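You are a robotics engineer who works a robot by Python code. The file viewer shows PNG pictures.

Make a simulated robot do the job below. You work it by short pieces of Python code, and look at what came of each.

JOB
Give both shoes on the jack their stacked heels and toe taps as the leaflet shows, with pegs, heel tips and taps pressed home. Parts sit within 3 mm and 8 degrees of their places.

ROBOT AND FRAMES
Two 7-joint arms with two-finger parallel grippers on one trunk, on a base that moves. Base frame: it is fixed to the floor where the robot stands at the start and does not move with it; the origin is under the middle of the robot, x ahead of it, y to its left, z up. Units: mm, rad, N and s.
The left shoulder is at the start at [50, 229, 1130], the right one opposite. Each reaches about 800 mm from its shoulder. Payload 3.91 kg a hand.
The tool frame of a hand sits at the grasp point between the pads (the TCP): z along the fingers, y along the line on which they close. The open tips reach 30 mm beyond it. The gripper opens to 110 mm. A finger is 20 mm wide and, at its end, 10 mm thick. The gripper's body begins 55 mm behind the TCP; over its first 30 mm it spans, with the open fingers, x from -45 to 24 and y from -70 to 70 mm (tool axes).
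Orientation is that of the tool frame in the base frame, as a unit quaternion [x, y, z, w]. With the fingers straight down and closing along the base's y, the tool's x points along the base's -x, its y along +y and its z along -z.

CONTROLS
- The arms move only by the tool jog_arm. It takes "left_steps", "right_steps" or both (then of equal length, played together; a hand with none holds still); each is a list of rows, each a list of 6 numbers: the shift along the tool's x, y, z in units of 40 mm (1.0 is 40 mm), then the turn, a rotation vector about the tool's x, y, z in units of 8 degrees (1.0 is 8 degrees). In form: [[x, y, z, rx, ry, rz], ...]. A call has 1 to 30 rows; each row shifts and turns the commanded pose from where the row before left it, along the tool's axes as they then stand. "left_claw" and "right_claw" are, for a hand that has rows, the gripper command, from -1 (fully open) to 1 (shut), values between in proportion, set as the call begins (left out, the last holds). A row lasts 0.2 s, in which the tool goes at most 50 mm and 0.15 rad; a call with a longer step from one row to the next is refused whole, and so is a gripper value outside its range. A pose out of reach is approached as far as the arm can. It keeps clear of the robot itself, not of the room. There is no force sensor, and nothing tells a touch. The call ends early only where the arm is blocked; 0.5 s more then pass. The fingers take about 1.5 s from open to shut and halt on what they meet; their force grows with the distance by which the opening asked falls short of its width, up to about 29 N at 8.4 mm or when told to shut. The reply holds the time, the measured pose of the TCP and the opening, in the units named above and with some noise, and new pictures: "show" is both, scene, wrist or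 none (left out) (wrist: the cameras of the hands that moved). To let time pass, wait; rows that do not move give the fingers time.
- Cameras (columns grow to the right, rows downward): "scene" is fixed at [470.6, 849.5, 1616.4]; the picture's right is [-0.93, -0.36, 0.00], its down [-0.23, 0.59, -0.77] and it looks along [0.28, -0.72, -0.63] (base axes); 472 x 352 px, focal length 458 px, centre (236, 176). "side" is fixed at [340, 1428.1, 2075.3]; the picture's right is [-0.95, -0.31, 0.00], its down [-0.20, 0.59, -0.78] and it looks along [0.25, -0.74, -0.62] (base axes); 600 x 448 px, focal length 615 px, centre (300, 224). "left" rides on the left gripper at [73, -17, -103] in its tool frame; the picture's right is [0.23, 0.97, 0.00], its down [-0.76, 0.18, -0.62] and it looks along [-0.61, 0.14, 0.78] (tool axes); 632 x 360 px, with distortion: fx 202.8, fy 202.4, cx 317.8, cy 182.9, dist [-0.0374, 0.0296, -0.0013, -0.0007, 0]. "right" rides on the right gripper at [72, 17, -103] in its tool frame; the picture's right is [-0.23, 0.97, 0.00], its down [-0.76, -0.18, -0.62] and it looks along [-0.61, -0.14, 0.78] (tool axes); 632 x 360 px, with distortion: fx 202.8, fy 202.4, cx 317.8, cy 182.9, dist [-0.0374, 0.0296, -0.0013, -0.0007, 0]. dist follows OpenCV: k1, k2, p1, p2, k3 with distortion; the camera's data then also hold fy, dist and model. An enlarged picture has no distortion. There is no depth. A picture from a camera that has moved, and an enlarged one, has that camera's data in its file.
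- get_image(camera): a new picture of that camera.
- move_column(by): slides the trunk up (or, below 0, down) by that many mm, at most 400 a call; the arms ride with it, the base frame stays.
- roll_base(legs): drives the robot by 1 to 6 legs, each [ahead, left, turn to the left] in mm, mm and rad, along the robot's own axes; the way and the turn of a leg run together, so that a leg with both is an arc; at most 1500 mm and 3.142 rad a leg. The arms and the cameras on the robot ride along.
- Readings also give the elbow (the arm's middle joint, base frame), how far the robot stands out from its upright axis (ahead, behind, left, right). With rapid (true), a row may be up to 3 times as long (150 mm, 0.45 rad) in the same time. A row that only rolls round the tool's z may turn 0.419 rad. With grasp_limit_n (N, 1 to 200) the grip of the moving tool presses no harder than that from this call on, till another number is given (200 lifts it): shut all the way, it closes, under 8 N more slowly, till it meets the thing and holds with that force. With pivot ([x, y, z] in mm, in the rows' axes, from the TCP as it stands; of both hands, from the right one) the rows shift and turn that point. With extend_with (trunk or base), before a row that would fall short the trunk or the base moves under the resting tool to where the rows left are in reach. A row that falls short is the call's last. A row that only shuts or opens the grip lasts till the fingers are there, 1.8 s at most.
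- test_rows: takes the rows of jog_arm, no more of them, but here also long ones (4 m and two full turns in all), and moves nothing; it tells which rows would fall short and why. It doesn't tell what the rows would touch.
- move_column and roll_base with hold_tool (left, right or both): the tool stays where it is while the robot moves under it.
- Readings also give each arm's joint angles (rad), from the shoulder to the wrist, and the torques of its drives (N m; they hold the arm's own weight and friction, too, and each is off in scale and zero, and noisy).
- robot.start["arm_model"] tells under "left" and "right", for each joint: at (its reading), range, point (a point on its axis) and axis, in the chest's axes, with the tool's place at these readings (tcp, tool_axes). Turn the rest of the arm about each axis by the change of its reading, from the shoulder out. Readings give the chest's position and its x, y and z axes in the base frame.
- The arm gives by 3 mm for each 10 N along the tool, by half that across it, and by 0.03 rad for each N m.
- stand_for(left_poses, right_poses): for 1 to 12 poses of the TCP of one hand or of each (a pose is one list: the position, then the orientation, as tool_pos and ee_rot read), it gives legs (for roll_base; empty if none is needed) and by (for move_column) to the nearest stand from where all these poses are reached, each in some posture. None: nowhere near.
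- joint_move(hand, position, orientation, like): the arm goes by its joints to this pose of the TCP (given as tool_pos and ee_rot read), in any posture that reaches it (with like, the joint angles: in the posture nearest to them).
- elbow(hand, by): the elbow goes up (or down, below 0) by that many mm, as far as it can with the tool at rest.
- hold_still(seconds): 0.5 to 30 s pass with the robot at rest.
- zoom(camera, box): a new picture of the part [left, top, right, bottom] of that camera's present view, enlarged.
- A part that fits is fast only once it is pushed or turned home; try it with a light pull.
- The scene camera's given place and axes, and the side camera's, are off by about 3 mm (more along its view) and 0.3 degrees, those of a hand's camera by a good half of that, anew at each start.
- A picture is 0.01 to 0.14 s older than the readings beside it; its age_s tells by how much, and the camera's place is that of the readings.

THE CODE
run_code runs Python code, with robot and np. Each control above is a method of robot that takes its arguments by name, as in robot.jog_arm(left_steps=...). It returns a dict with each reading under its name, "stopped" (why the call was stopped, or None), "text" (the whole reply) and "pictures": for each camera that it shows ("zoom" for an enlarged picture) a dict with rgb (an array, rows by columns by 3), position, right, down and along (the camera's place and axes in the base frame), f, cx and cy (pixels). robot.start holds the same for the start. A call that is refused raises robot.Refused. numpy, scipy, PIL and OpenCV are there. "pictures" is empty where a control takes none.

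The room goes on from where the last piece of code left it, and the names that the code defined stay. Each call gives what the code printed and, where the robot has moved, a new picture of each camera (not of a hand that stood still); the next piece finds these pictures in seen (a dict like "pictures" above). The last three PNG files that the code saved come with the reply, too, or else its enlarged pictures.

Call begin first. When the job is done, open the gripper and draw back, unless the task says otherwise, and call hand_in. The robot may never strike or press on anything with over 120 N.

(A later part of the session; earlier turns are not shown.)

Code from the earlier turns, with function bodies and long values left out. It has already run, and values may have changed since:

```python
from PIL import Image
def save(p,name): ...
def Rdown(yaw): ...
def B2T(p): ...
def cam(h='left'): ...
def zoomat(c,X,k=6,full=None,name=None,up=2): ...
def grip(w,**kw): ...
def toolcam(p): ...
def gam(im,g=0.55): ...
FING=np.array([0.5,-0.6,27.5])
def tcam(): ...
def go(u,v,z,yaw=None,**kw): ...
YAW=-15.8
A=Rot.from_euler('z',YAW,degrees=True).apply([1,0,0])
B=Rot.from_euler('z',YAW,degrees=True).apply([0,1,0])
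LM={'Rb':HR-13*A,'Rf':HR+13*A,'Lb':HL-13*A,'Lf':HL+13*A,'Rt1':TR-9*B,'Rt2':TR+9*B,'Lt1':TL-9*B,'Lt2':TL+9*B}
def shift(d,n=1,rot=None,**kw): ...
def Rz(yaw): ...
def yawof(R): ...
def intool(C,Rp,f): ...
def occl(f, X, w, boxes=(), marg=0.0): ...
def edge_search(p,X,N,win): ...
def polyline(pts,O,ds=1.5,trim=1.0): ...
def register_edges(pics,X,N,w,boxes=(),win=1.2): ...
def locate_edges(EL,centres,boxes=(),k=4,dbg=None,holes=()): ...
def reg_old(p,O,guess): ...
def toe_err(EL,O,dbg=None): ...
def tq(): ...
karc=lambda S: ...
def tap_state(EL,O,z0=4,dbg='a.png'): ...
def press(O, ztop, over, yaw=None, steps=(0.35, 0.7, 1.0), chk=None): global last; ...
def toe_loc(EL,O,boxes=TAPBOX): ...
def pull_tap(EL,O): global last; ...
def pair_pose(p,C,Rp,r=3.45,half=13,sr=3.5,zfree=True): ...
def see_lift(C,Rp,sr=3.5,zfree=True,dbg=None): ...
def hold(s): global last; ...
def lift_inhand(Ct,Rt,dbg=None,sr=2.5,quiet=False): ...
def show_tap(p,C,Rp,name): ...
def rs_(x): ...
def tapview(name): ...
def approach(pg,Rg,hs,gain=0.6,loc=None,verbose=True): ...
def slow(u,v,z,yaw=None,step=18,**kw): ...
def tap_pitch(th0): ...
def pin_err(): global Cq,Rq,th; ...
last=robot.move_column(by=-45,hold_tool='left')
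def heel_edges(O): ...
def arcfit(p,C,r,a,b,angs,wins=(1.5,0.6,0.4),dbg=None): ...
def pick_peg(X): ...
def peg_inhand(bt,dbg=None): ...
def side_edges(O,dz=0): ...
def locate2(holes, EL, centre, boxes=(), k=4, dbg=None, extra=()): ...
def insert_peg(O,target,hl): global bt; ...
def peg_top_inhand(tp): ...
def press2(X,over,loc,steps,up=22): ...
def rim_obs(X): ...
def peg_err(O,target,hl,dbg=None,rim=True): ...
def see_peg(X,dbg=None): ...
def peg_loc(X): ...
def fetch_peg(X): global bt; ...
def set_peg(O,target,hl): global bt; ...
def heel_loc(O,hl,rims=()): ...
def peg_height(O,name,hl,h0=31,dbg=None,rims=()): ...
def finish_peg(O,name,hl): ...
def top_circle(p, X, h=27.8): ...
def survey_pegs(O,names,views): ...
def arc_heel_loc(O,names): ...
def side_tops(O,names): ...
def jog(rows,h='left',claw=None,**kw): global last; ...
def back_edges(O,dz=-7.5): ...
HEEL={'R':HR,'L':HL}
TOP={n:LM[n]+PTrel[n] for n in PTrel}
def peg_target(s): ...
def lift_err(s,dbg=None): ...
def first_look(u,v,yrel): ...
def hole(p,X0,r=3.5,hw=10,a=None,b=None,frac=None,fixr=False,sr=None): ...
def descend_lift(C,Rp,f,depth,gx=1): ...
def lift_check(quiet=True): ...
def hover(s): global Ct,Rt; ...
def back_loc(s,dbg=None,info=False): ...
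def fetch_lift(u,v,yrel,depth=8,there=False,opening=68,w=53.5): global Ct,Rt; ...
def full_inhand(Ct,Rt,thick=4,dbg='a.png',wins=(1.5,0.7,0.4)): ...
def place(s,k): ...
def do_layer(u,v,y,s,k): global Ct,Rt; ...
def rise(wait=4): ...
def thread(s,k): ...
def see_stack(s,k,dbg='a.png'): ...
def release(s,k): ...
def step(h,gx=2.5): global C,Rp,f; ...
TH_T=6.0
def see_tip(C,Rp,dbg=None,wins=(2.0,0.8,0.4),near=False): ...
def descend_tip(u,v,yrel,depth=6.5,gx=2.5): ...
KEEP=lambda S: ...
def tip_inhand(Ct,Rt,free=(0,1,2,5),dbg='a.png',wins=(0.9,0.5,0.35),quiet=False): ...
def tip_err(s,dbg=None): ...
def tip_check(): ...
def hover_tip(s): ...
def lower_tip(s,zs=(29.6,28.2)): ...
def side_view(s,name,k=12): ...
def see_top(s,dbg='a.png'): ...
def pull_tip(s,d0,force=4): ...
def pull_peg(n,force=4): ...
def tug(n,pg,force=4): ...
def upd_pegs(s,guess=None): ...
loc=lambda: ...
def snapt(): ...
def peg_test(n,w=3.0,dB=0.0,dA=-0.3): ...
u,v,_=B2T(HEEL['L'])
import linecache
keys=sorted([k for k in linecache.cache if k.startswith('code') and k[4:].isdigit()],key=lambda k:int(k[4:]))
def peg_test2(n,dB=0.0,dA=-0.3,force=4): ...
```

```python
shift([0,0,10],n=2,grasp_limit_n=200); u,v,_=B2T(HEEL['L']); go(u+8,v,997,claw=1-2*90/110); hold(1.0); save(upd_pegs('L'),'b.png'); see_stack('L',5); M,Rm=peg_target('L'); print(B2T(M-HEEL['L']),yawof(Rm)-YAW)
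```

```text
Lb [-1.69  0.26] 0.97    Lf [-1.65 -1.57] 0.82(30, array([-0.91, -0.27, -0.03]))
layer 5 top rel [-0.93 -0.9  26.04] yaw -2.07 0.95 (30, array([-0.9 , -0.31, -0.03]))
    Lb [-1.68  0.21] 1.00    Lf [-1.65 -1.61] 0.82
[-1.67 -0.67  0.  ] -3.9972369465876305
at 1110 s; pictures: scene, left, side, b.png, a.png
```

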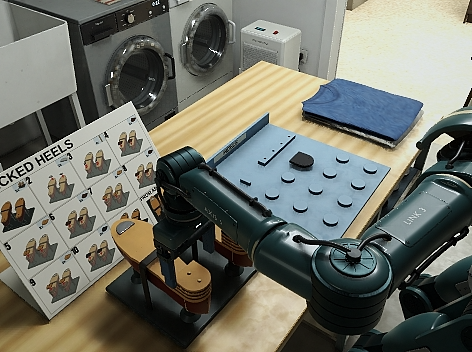

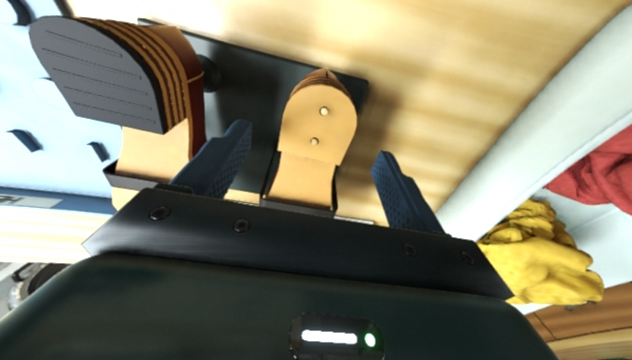

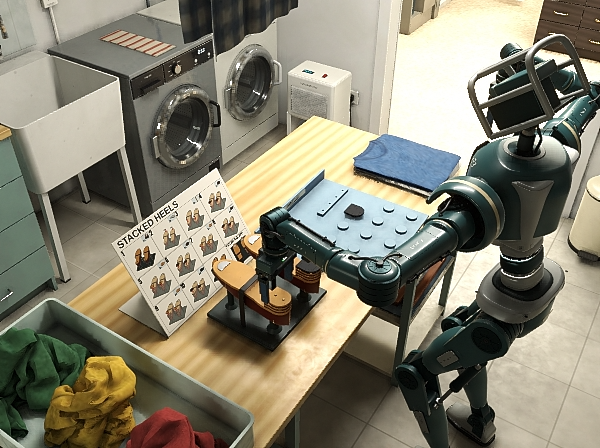

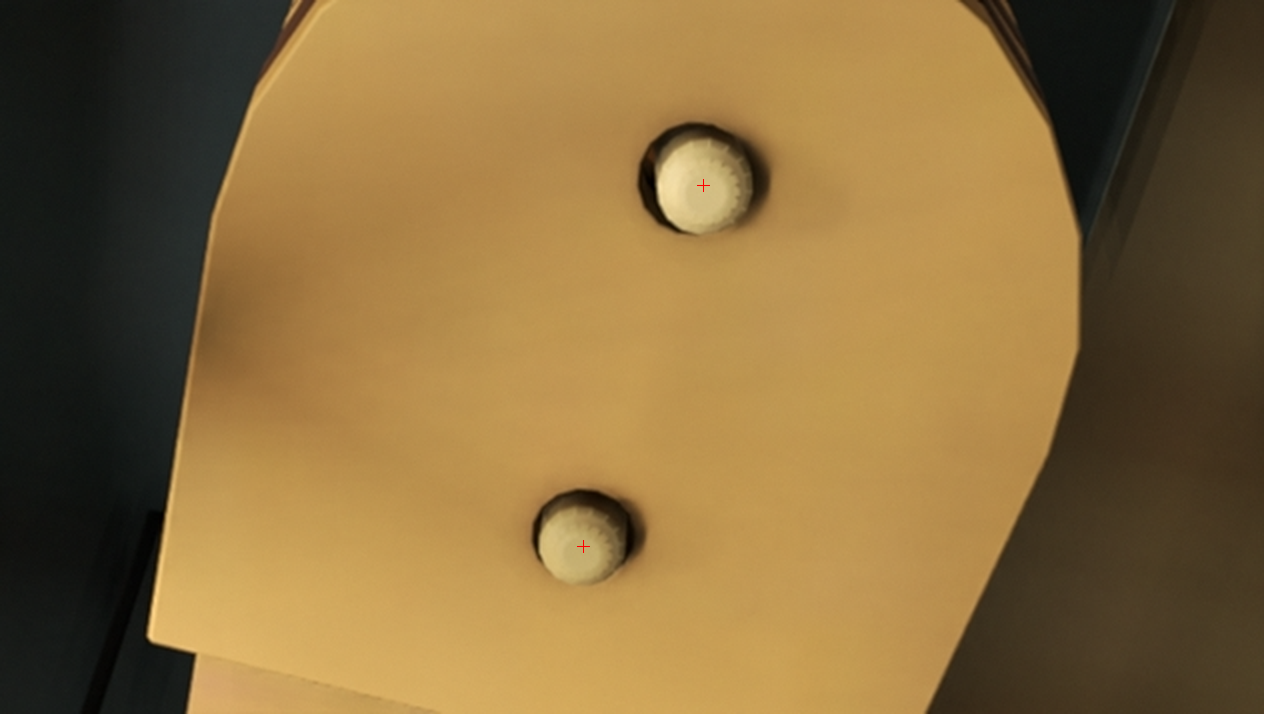

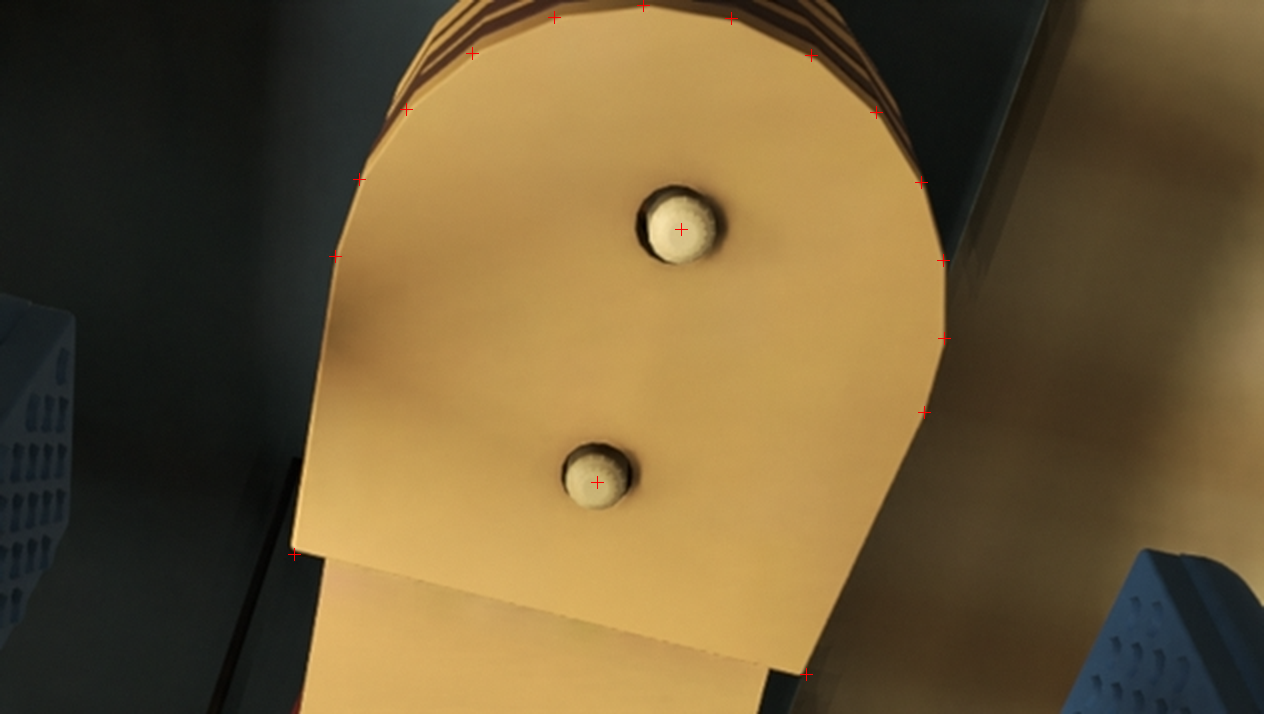

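```python
def set_peg_top(n,dA,dB):
    s=n[0]; loc=lambda:back_loc(s); R=Rdown(YAW); X=LM[n]+((TOP[n]-LM[n])@A)*A+dB*B; X[2]=HEEL[s][2]+27.0; pg=X-R.apply(FING+[0,-0.1,0])
    grip(15,grasp_limit_n=200); go(*B2T(pg)[:2],990); approach(pg,R,[6,6],loc=loc); p,_=loc(); t0=tq(); shift([0,0,-0.85*(p-pg)[2]],n=3)
    for i in range(4):
        p,_=loc(); e=p-pg; print('down',B2T(e),(tq()-t0)[[0,2]])
        if e[2]<0.4: break
        shift([-0.4*e[0],-0.4*e[1],-0.6*e[2]],n=2)
    grip(3.0); hold(0.4); p0,_=loc(); need=dA-(TOP[n]-LM[n])@A; print('w',last['left_grip_width'],'need',need)
    tgt=pg+((p0-pg)@A+need)*A
    for i in range(5):
        p,_=loc(); e=p-tgt; print('   err',np.array([e@A,e@B,e[2]]),last['left_grip_width'])
        if np.hypot(e[0],e[1])<0.45 or last['left_grip_width']<4: break
        shift([-0.7*e[0],-0.7*e[1],-0.3*e[2]],n=2)
    grip(15); shift([0,0,12],n=3); u,v,_=B2T(HEEL[s]); go(u+8,v,997,claw=1-2*90/110); hold(0.8)
    save(upd_pegs(s),'b.png'); see_stack(s,5); M,Rm=peg_target(s); print(B2T(M-HEEL[s]),yawof(Rm)-YAW)
set_peg_top('Lf',0.3,0.3)
```

```text
h 6 [ 1.17 -0.13  5.  ] [5.15 7.1 ]
h 6 [ 0.37 -0.67  6.65] [5.94 7.41]
down [-0.32 -0.15  1.98] [-0.82 -0.24]
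down [-0.29 -0.29  1.1 ] [-0.93 -0.3 ]
down [ 0.86 -0.37 -0.45] [-0.29 -0.16]
Traceback (most recent call last):
  File "code153", line 16, in <module>
    set_peg_top('Lf',0.3,0.3)
    ~~~~~~~~~~~^^^^^^^^^^^^^^
  File "code153", line 8, in set_peg_top
    grip(3.0); hold(0.4); p0,_=loc(); need=dA-(TOP[n]-LM[n])@A; print('w',last['left_grip_width'],'need',need)
               ~~~~^^^^^
  File "code49", line 4, in hold
    last=robot.hold_still(seconds=s)
Refused: 0.4 is not a number from 0.5 to 30
at 1116 s; pictures: scene, left, side, 3480_zoom.png, 3483_zoom.png, 3486_zoom.png
```

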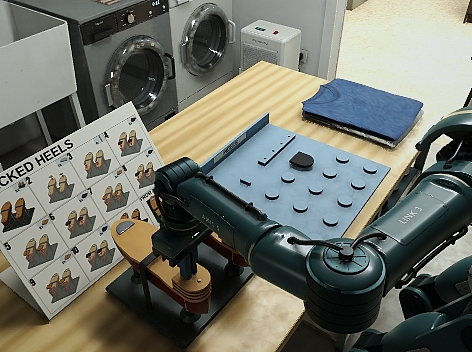

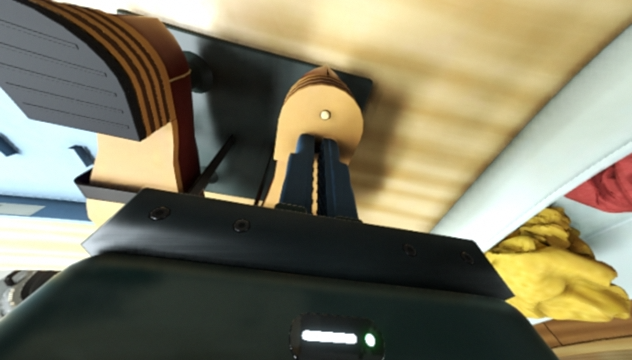

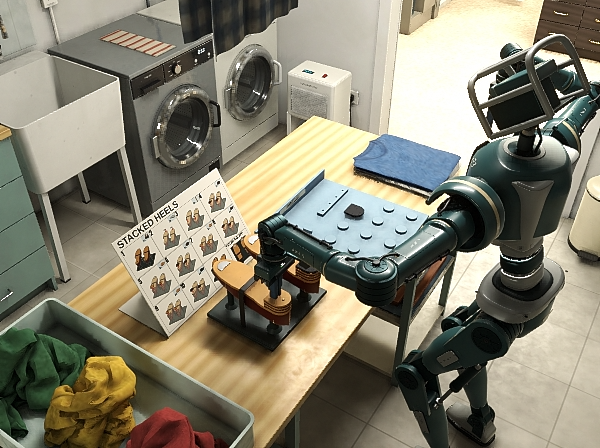

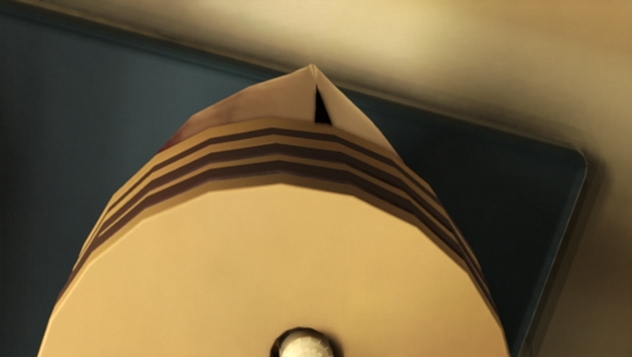

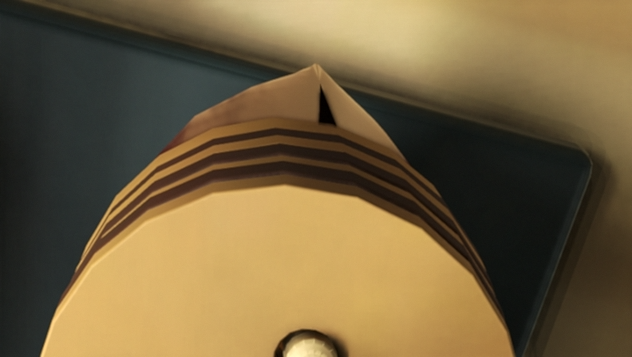

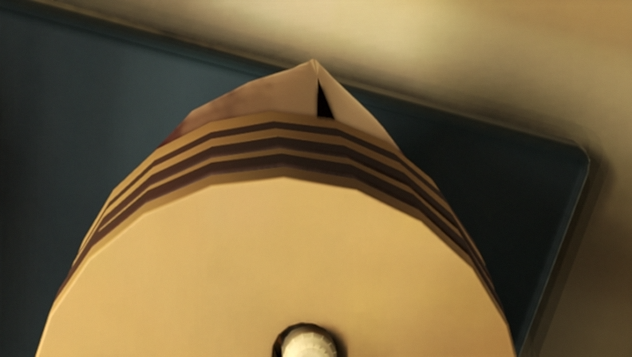

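```python
def ease(n,dA,dB):
    s=n[0]; loc=lambda:back_loc(s); R=Rdown(YAW); X=LM[n]+((TOP[n]-LM[n])@A)*A+dB*B; X[2]=HEEL[s][2]+26.7; pg=X-R.apply(FING+[0,-0.1,0])
    hold(0.5); p0,_=loc(); need=dA-(TOP[n]-LM[n])@A; print('w',last['left_grip_width'],'need',need)
    tgt=pg+((p0-pg)@A+need)*A
    for i in range(5):
        p,_=loc(); e=p-tgt; print('   err',np.array([e@A,e@B,e[2]]),last['left_grip_width'],tq()[[0,1,2]])
        if np.hypot(e[0],e[1])<0.45 or last['left_grip_width']<4: break
        shift([-0.7*e[0],-0.7*e[1],0],n=2)
    grip(15); shift([0,0,12],n=3); u,v,_=B2T(HEEL[s]); go(u+8,v,997,claw=1-2*90/110); hold(0.8)
    save(upd_pegs(s),'b.png'); see_stack(s,5); M,Rm=peg_target(s); print(B2T(M-HEEL[s]),yawof(Rm)-YAW)
ease('Lf',0.3,0.3)
```

```text
w 4.9 need 1.9469489897221208
   err [-1.95 -0.17 -0.07] 4.9 [5.42 5.76 7.21]
   err [-1.95 -0.17 -0.07] 4.9 [5.49 5.79 7.21]
   err [-1.01  0.4   0.  ] 4.9 [5.91 5.47 7.34]
   err [0.19 0.56 0.24] 4.9 [5.41 4.59 7.14]
   err [0.18 0.01 1.01] 4.9 [5.19 4.2  6.98]
    Lb [0.95 0.84] 0.94    Lf [ 1.45 -0.1 ] 0.79(30, array([-0.21,  0.4 ,  0.01]))
layer 5 top rel [ 1.51  0.74 25.54] yaw -2.19 0.94 (31, array([-0.21,  0.4 ,  0.01]))
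    Lb [0.95 0.84] 0.94    Lf [ 1.45 -0.1 ] 0.82
[1.21 0.35 0.  ] -2.0386387145528175
at 1123 s; pictures: scene, left, side, b.png, a.png
```

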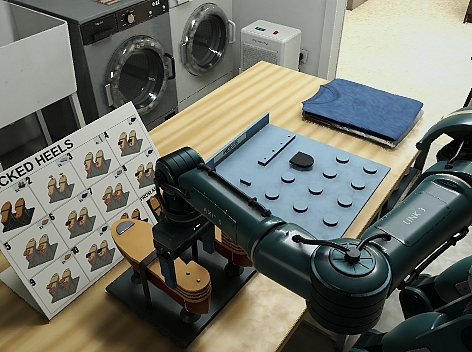

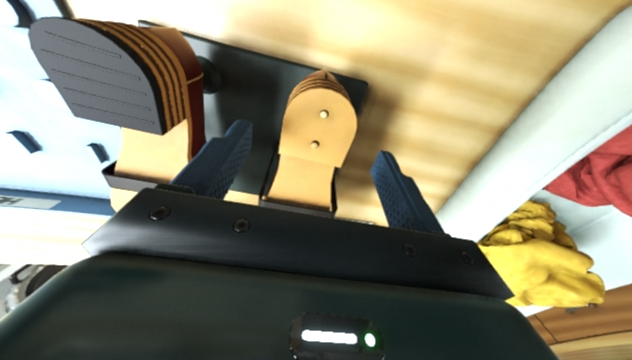

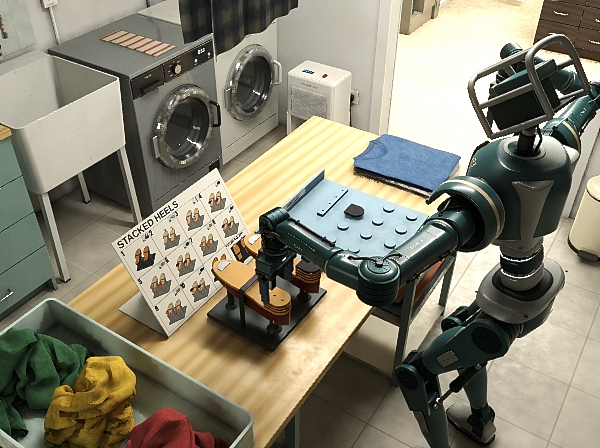

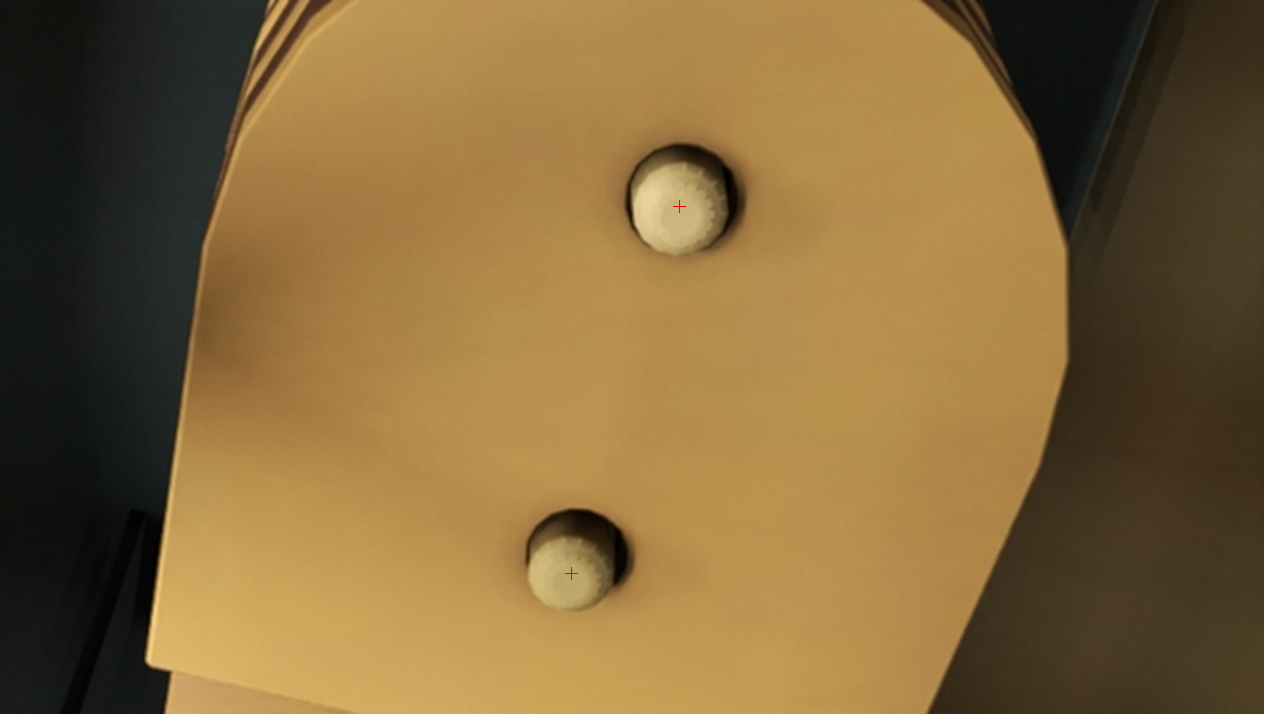

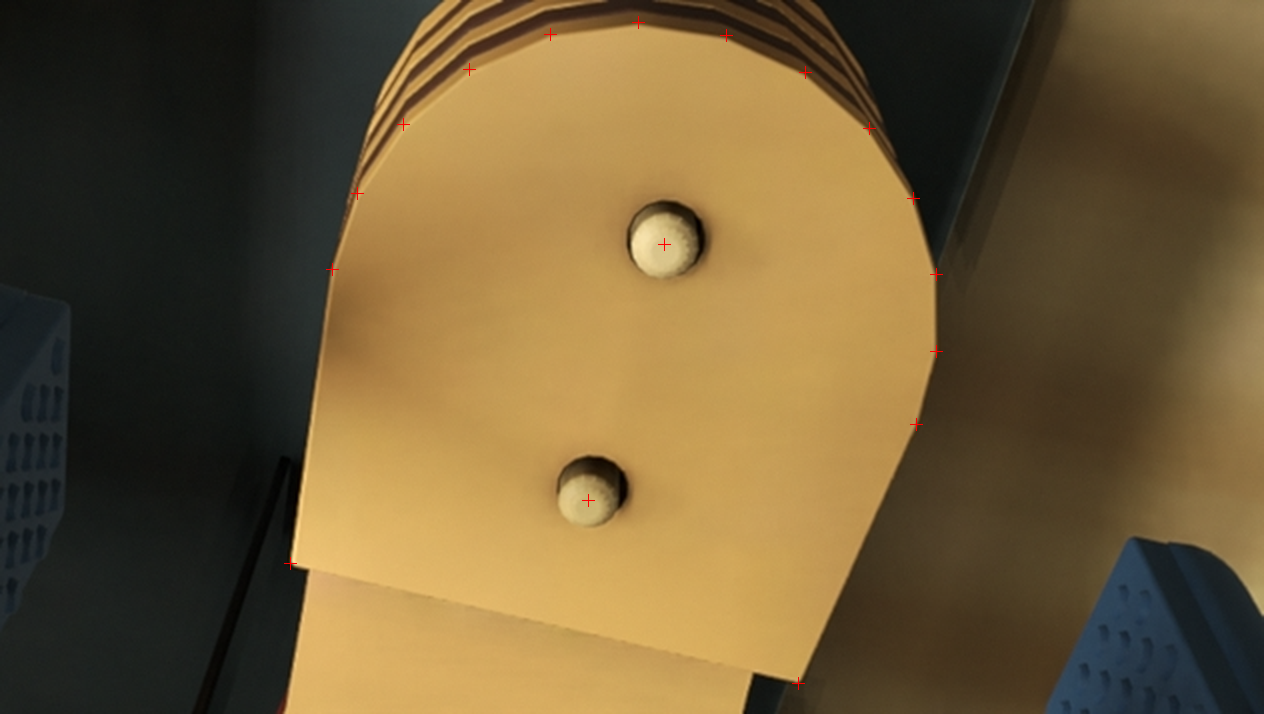

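```python
u,v,_=B2T(HEEL['L']); go(u+8,v,1018); go(712,-20,1010,-13.7,claw=1-2*68/110); go(712,-20,885,-13.7); sv=side_view('L','b.png',9)
Ct,Rt=descend_tip(711,-20.4,1.3,depth=6.0); print(Ct)
```

```text
tip at [711.81 -20.38 828.1 ] yaw 1.3 0.91005291005291
10 [ 0.88 -0.47  0.11] [709.82 -20.99 828.23] 0.92
3 [ 0.37 -0.82 -0.28] [711.67 -19.61 828.72] 0.93
3 [-0.39 -0.09  0.18] [710.94 -20.57 828.03] 0.89
-6.0 [ 0.52 -0.01 -0.22] [710.58 -20.96 827.81] 0.87
[ 2.4  -0.54 21.73]
at 1133 s; pictures: scene, left, side, b.png, a.png
```

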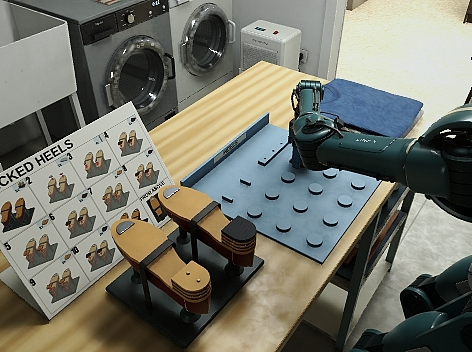

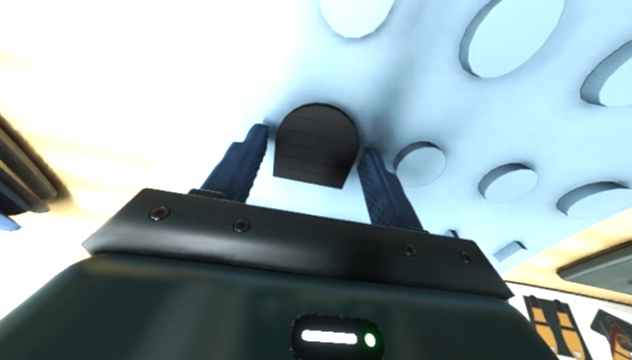

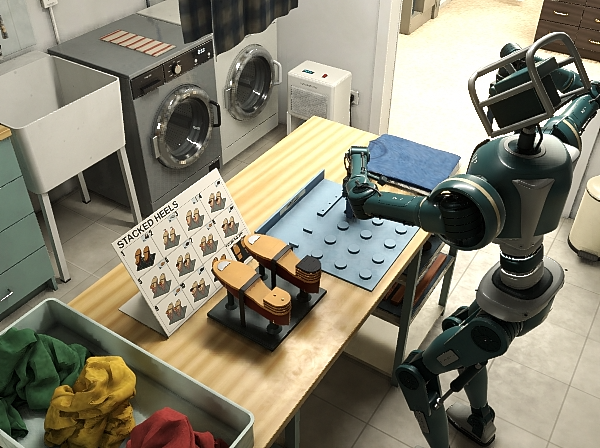

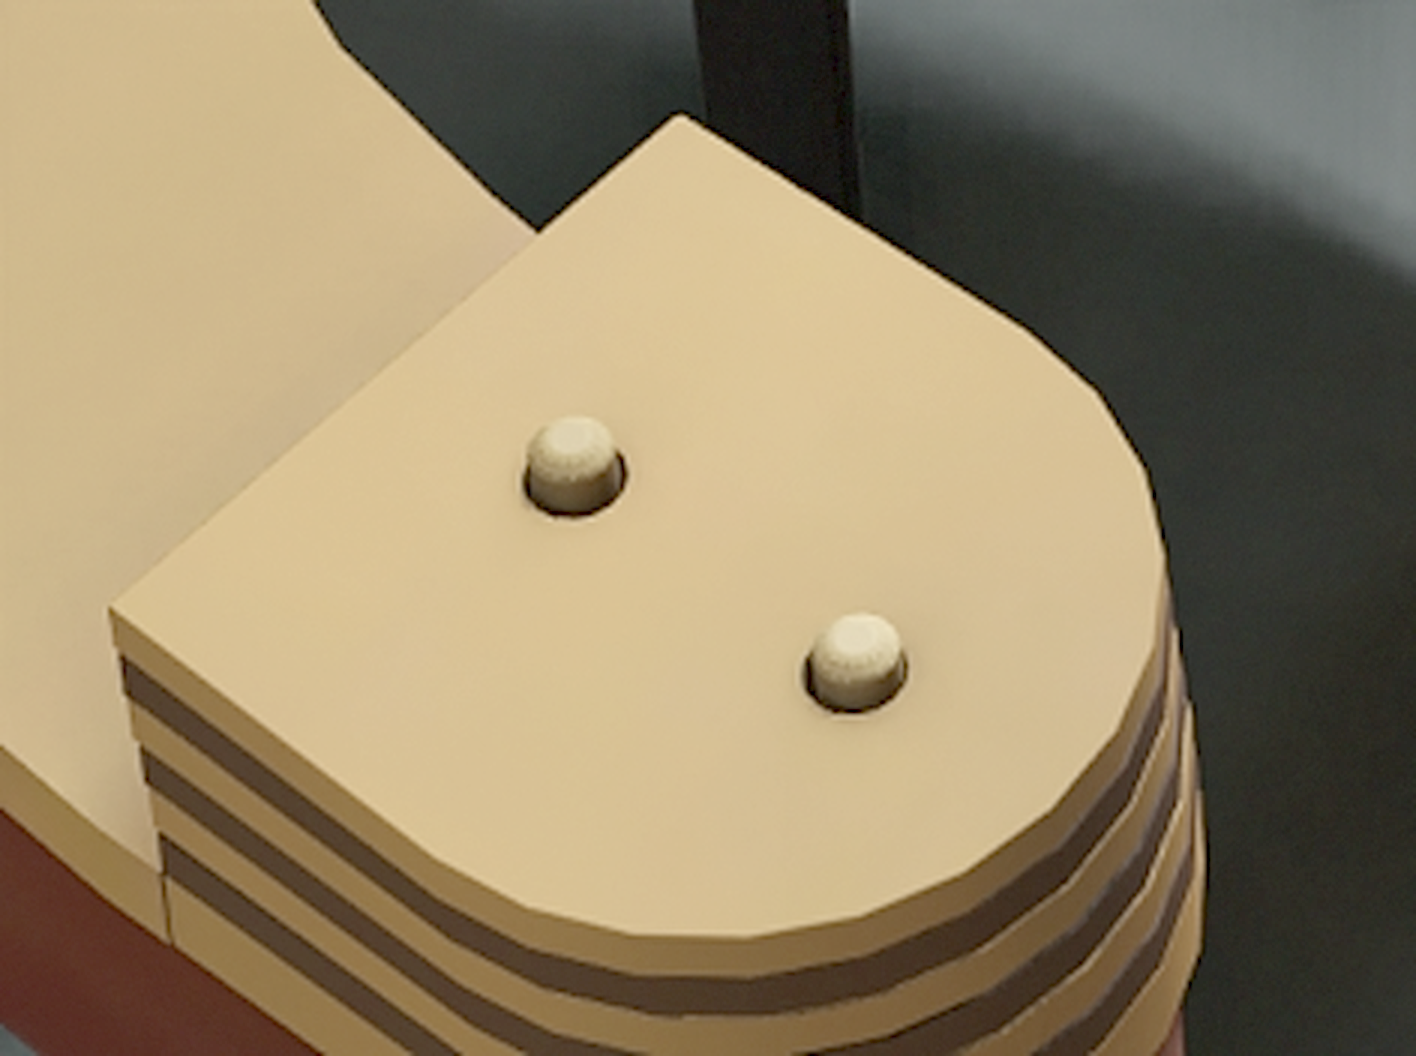

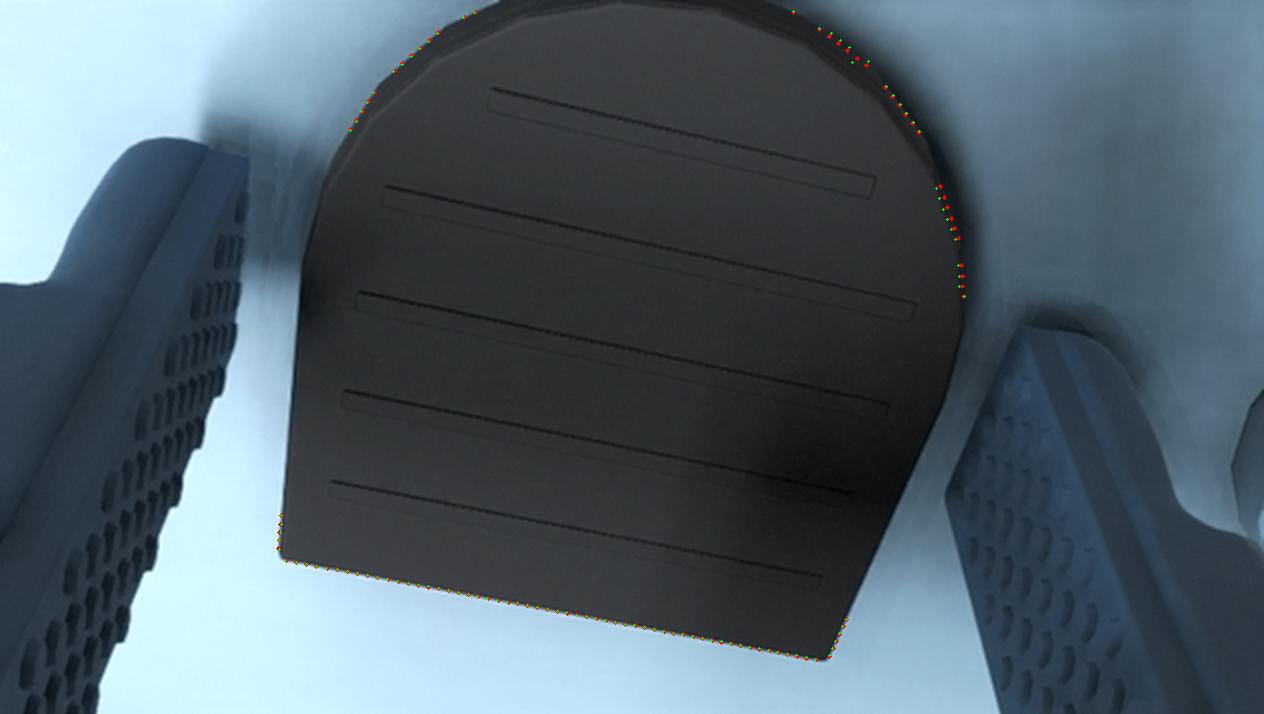

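```python
grip(53,grasp_limit_n=200); hold(0.5); Ct[1]=-0.75
shift([0,0,4],n=2); shift([0,0,40],n=4)
C1,R1,inl=tip_inhand(Ct,Rt); tip_inhand(C1,R1,free=(0,1,2,3,4,5),dbg=None); assert inl>0.9
Ct,Rt=C1,R1
d=hover_tip('L'); sv=side_view('L','b.png',9)
```

```text
tip in hand [ 2.92 -0.66 21.29] [-0.16 -0.22 -0.12] 0.03 0.97 w 57.3
tip in hand [ 2.91 -0.64 21.29] [ 0.29 -0.23  0.16] 0.02 1.00 w 57.3
  check [-0.05 -0.03 -0.  ] 0.99 w 57.4
  check [-0.05 -0.   -0.  ] 0.97 w 57.4
  underside rel [-1.47  0.04 44.24] rot [ 0.11 -0.11  0.08] (31, array([ 0.57, -1.15,  0.02])) [5.07 7.31]
  underside rel [-1.47 -0.49 36.34] rot [ 0.18 -0.09 -0.33] (31, array([-0.68, -0.26, -0.03])) [4.85 7.1 ]
  underside rel [-0.83 -0.21 30.8 ] rot [-0.04  0.22  0.01] (33, array([-0.75,  0.45, -0.02])) [5.32 7.49]
  underside rel [-0.18  0.34 31.1 ] rot [-0.    0.03 -0.01] (32, array([-0.95,  0.1 , -0.03])) [5.46 7.45]
  check [-0.04 -0.   -0.  ] 1.00 w 57.4
at 1145 s; pictures: scene, left, side, a.png, b.png
```

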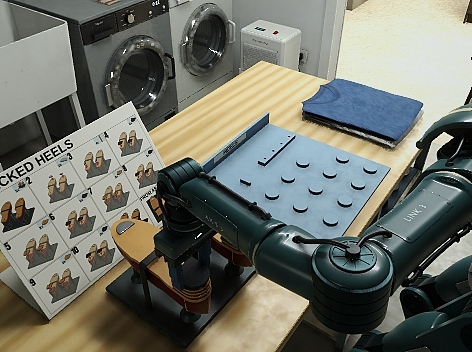

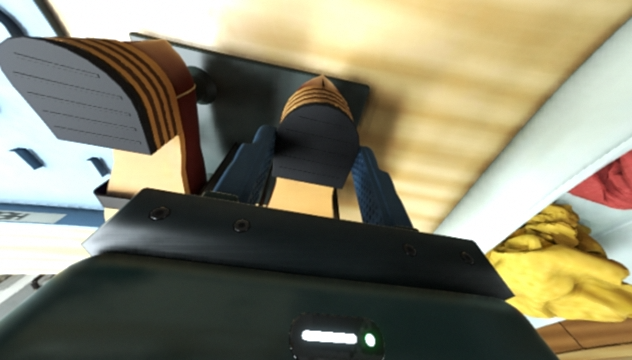

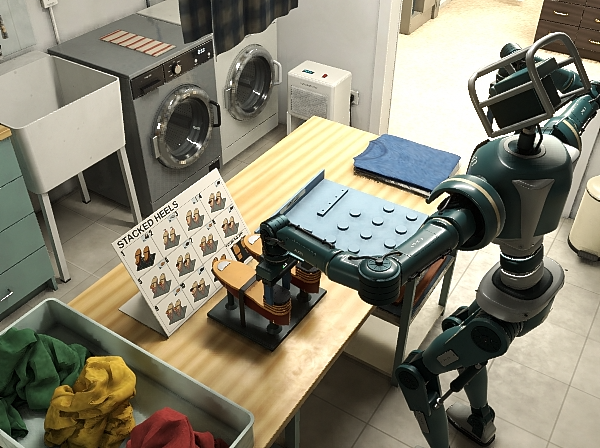

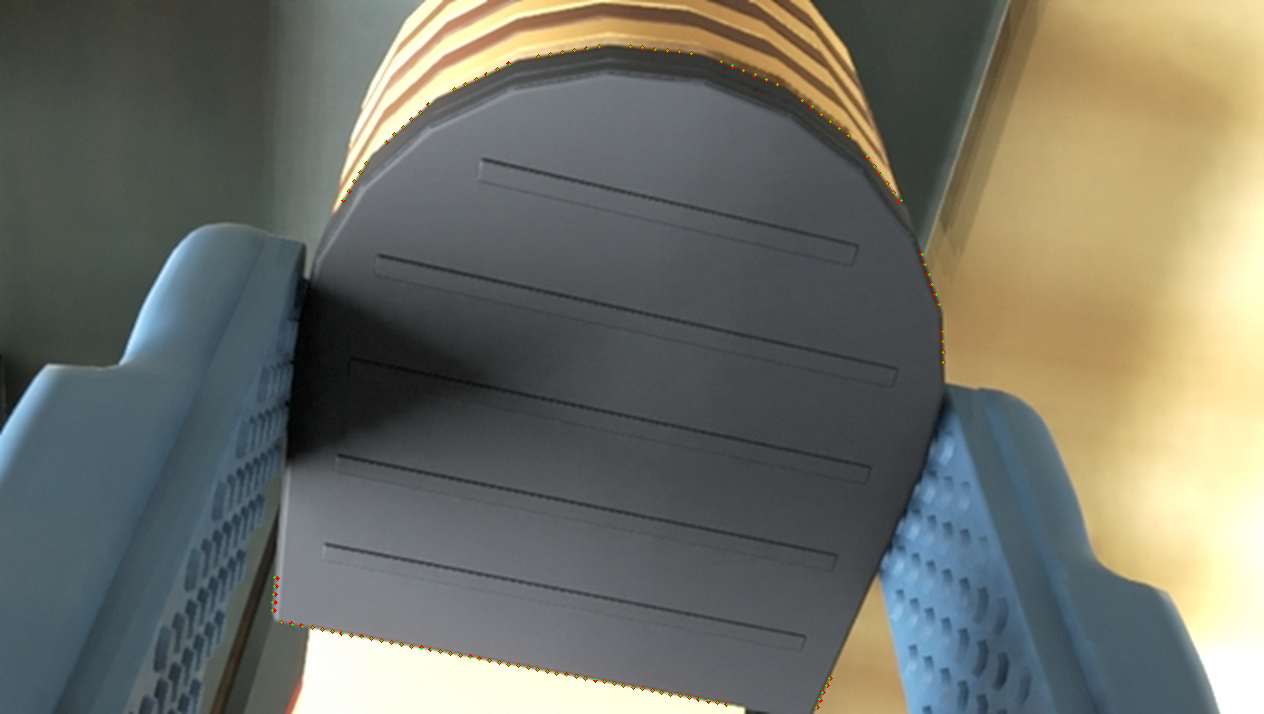

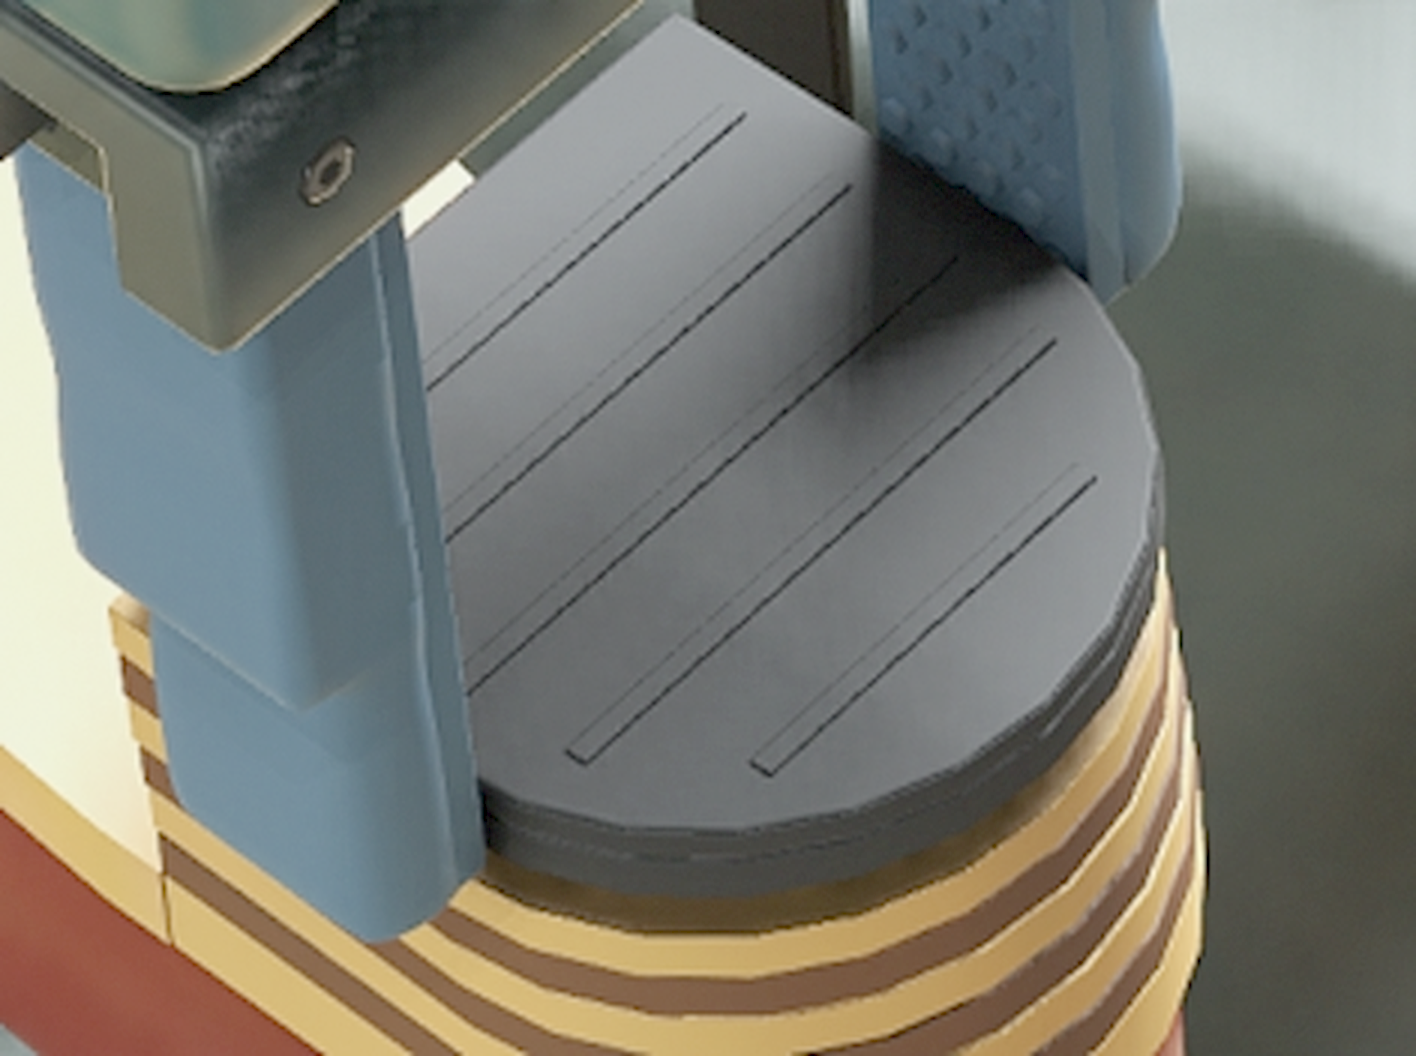

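```python
lower_tip('L',zs=(29.0,27.6)); sv=side_view('L','b.png',9)
```

```text
underside rel [-0.19  0.35 31.1 ] rot [-0.    0.03 -0.01] (33, array([-0.96,  0.12, -0.03])) [5.46 7.45]
  underside rel [ 0.36  0.55 29.86] rot [-0.12  0.   -0.  ] (30, array([-0.32, -0.09,  0.  ])) [4.85 7.05]
  underside rel [ 0.33 -0.03 26.58] rot [-0.05  0.08  0.09] (30, array([ 0.59, -0.36,  0.04])) [4.87 7.13]
tip in hand [ 2.86 -0.69 21.29] [-0.16 -0.22 -0.12] 0.04 0.97 w 57.4
[-0.07 -0.03 -0.  ]
at 1146 s; pictures: scene, left, side, a.png, b.png
```

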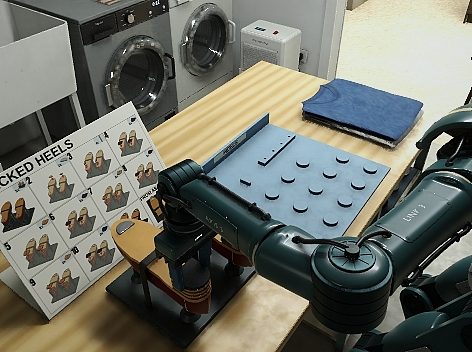

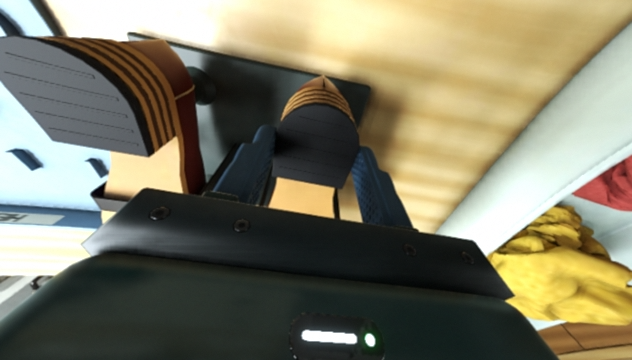

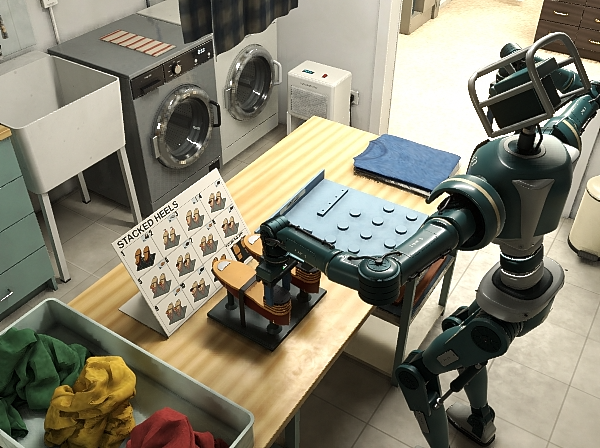

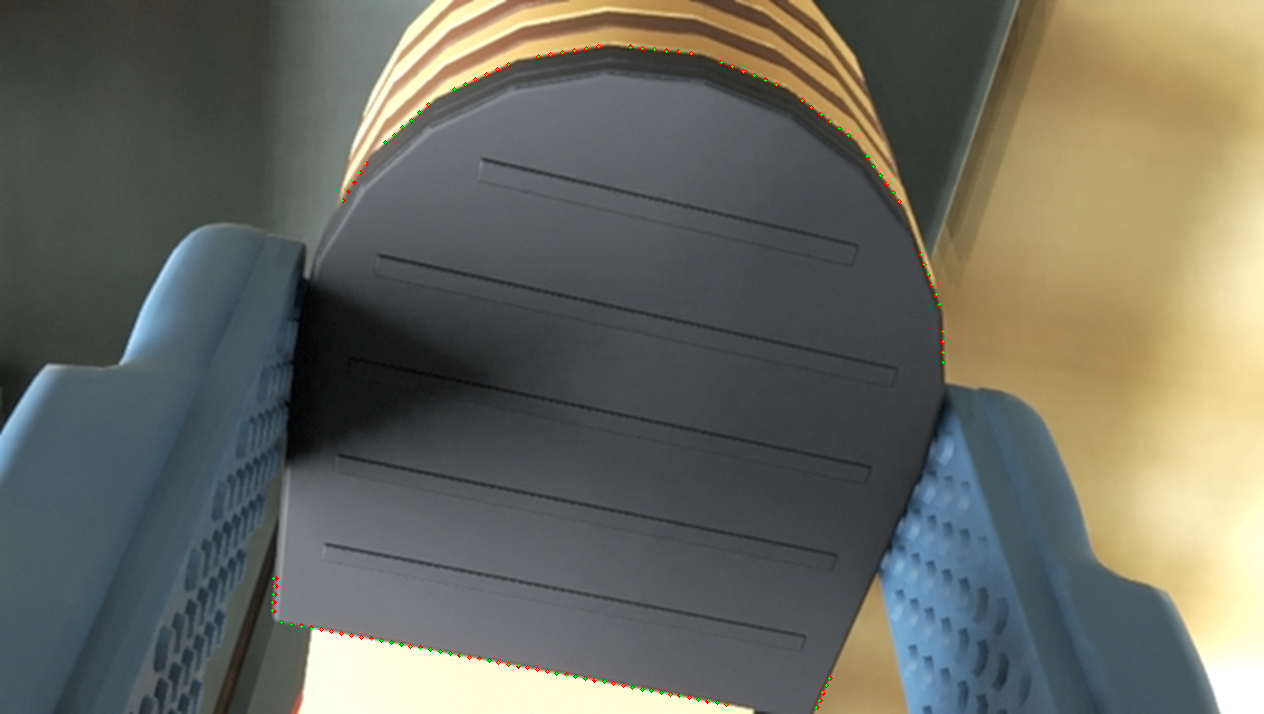

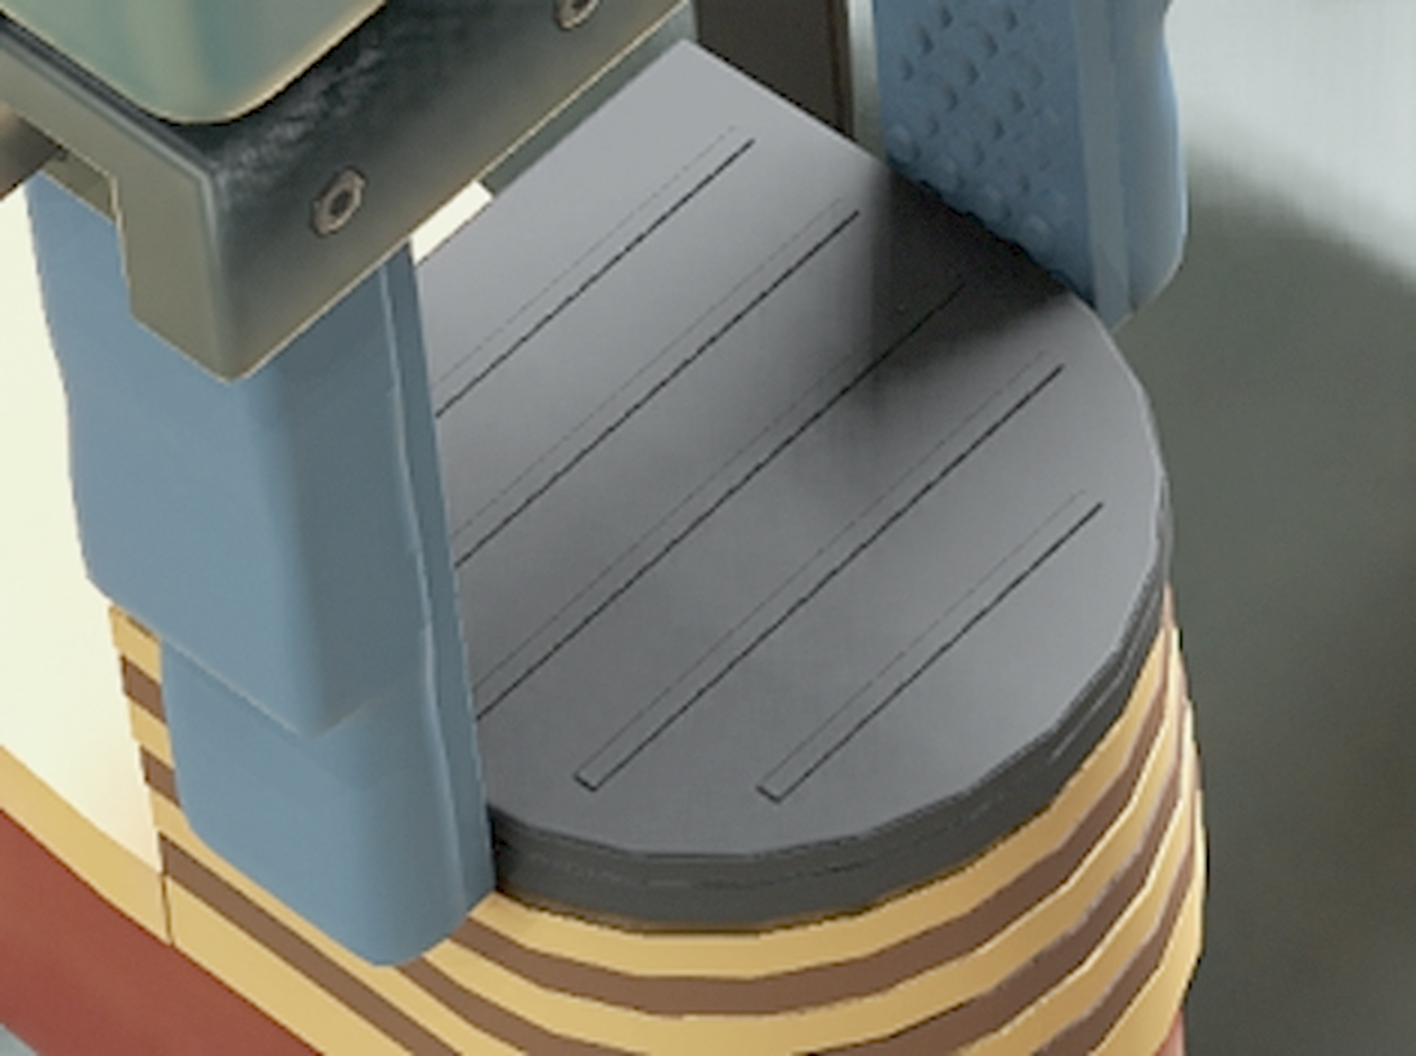

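```python
def nom_err(s):
    p,R,info=back_loc(s,None,True); d=p+R.apply(Ct+Rt.apply([0,0,-TH_T]))-HEEL[s]; y=yawof(R*Rt)-YAW
    print('  rel to place',np.array([d@A,d@B,d[2]]),'yaw %.2f'%y,info,tq()[[0,2]]); return d,y
d,y=nom_err('L')
for i in range(4):
    if np.hypot(d[0],d[1])<0.5 and abs(y-0.4)<0.6: break
    shift([-0.65*d[0],-0.65*d[1],0],n=2,rot=np.radians([0,0,0.8*(0.4-y)])); d,y=nom_err('L')
sv=side_view('L','c.png',9)
if d[2]<29:
    grip(66); shift([0,0,18],n=3); u,v,_=B2T(HEEL['L']); go(u+8,v,1002,claw=1-2*90/110); see_top('L'); go(u+8,v,1018); go(u+60,v-260,1018,claw=1); sv=side_view('L','b.png',9)
```

```text
rel to place [ 1.53  0.33 26.58] yaw -1.95 (30, array([ 0.59, -0.37,  0.04])) [4.87 7.13]
  rel to place [ 0.37 -0.22 27.85] yaw -0.25 (33, array([-0.68, -0.08, -0.03])) [4.73 7.22]
  rel to place [ 0.06  0.22 27.85] yaw 0.33 (32, array([-0.17, -0.83, -0.02])) [4.64 6.87]
tip top rel [ 0.18  0.27 32.1 ] yaw -0.04 0.96 (33, array([ 0.8 , -0.06,  0.01]))
at 1153 s; pictures: scene, left, side, c.png, a.png, b.png
```

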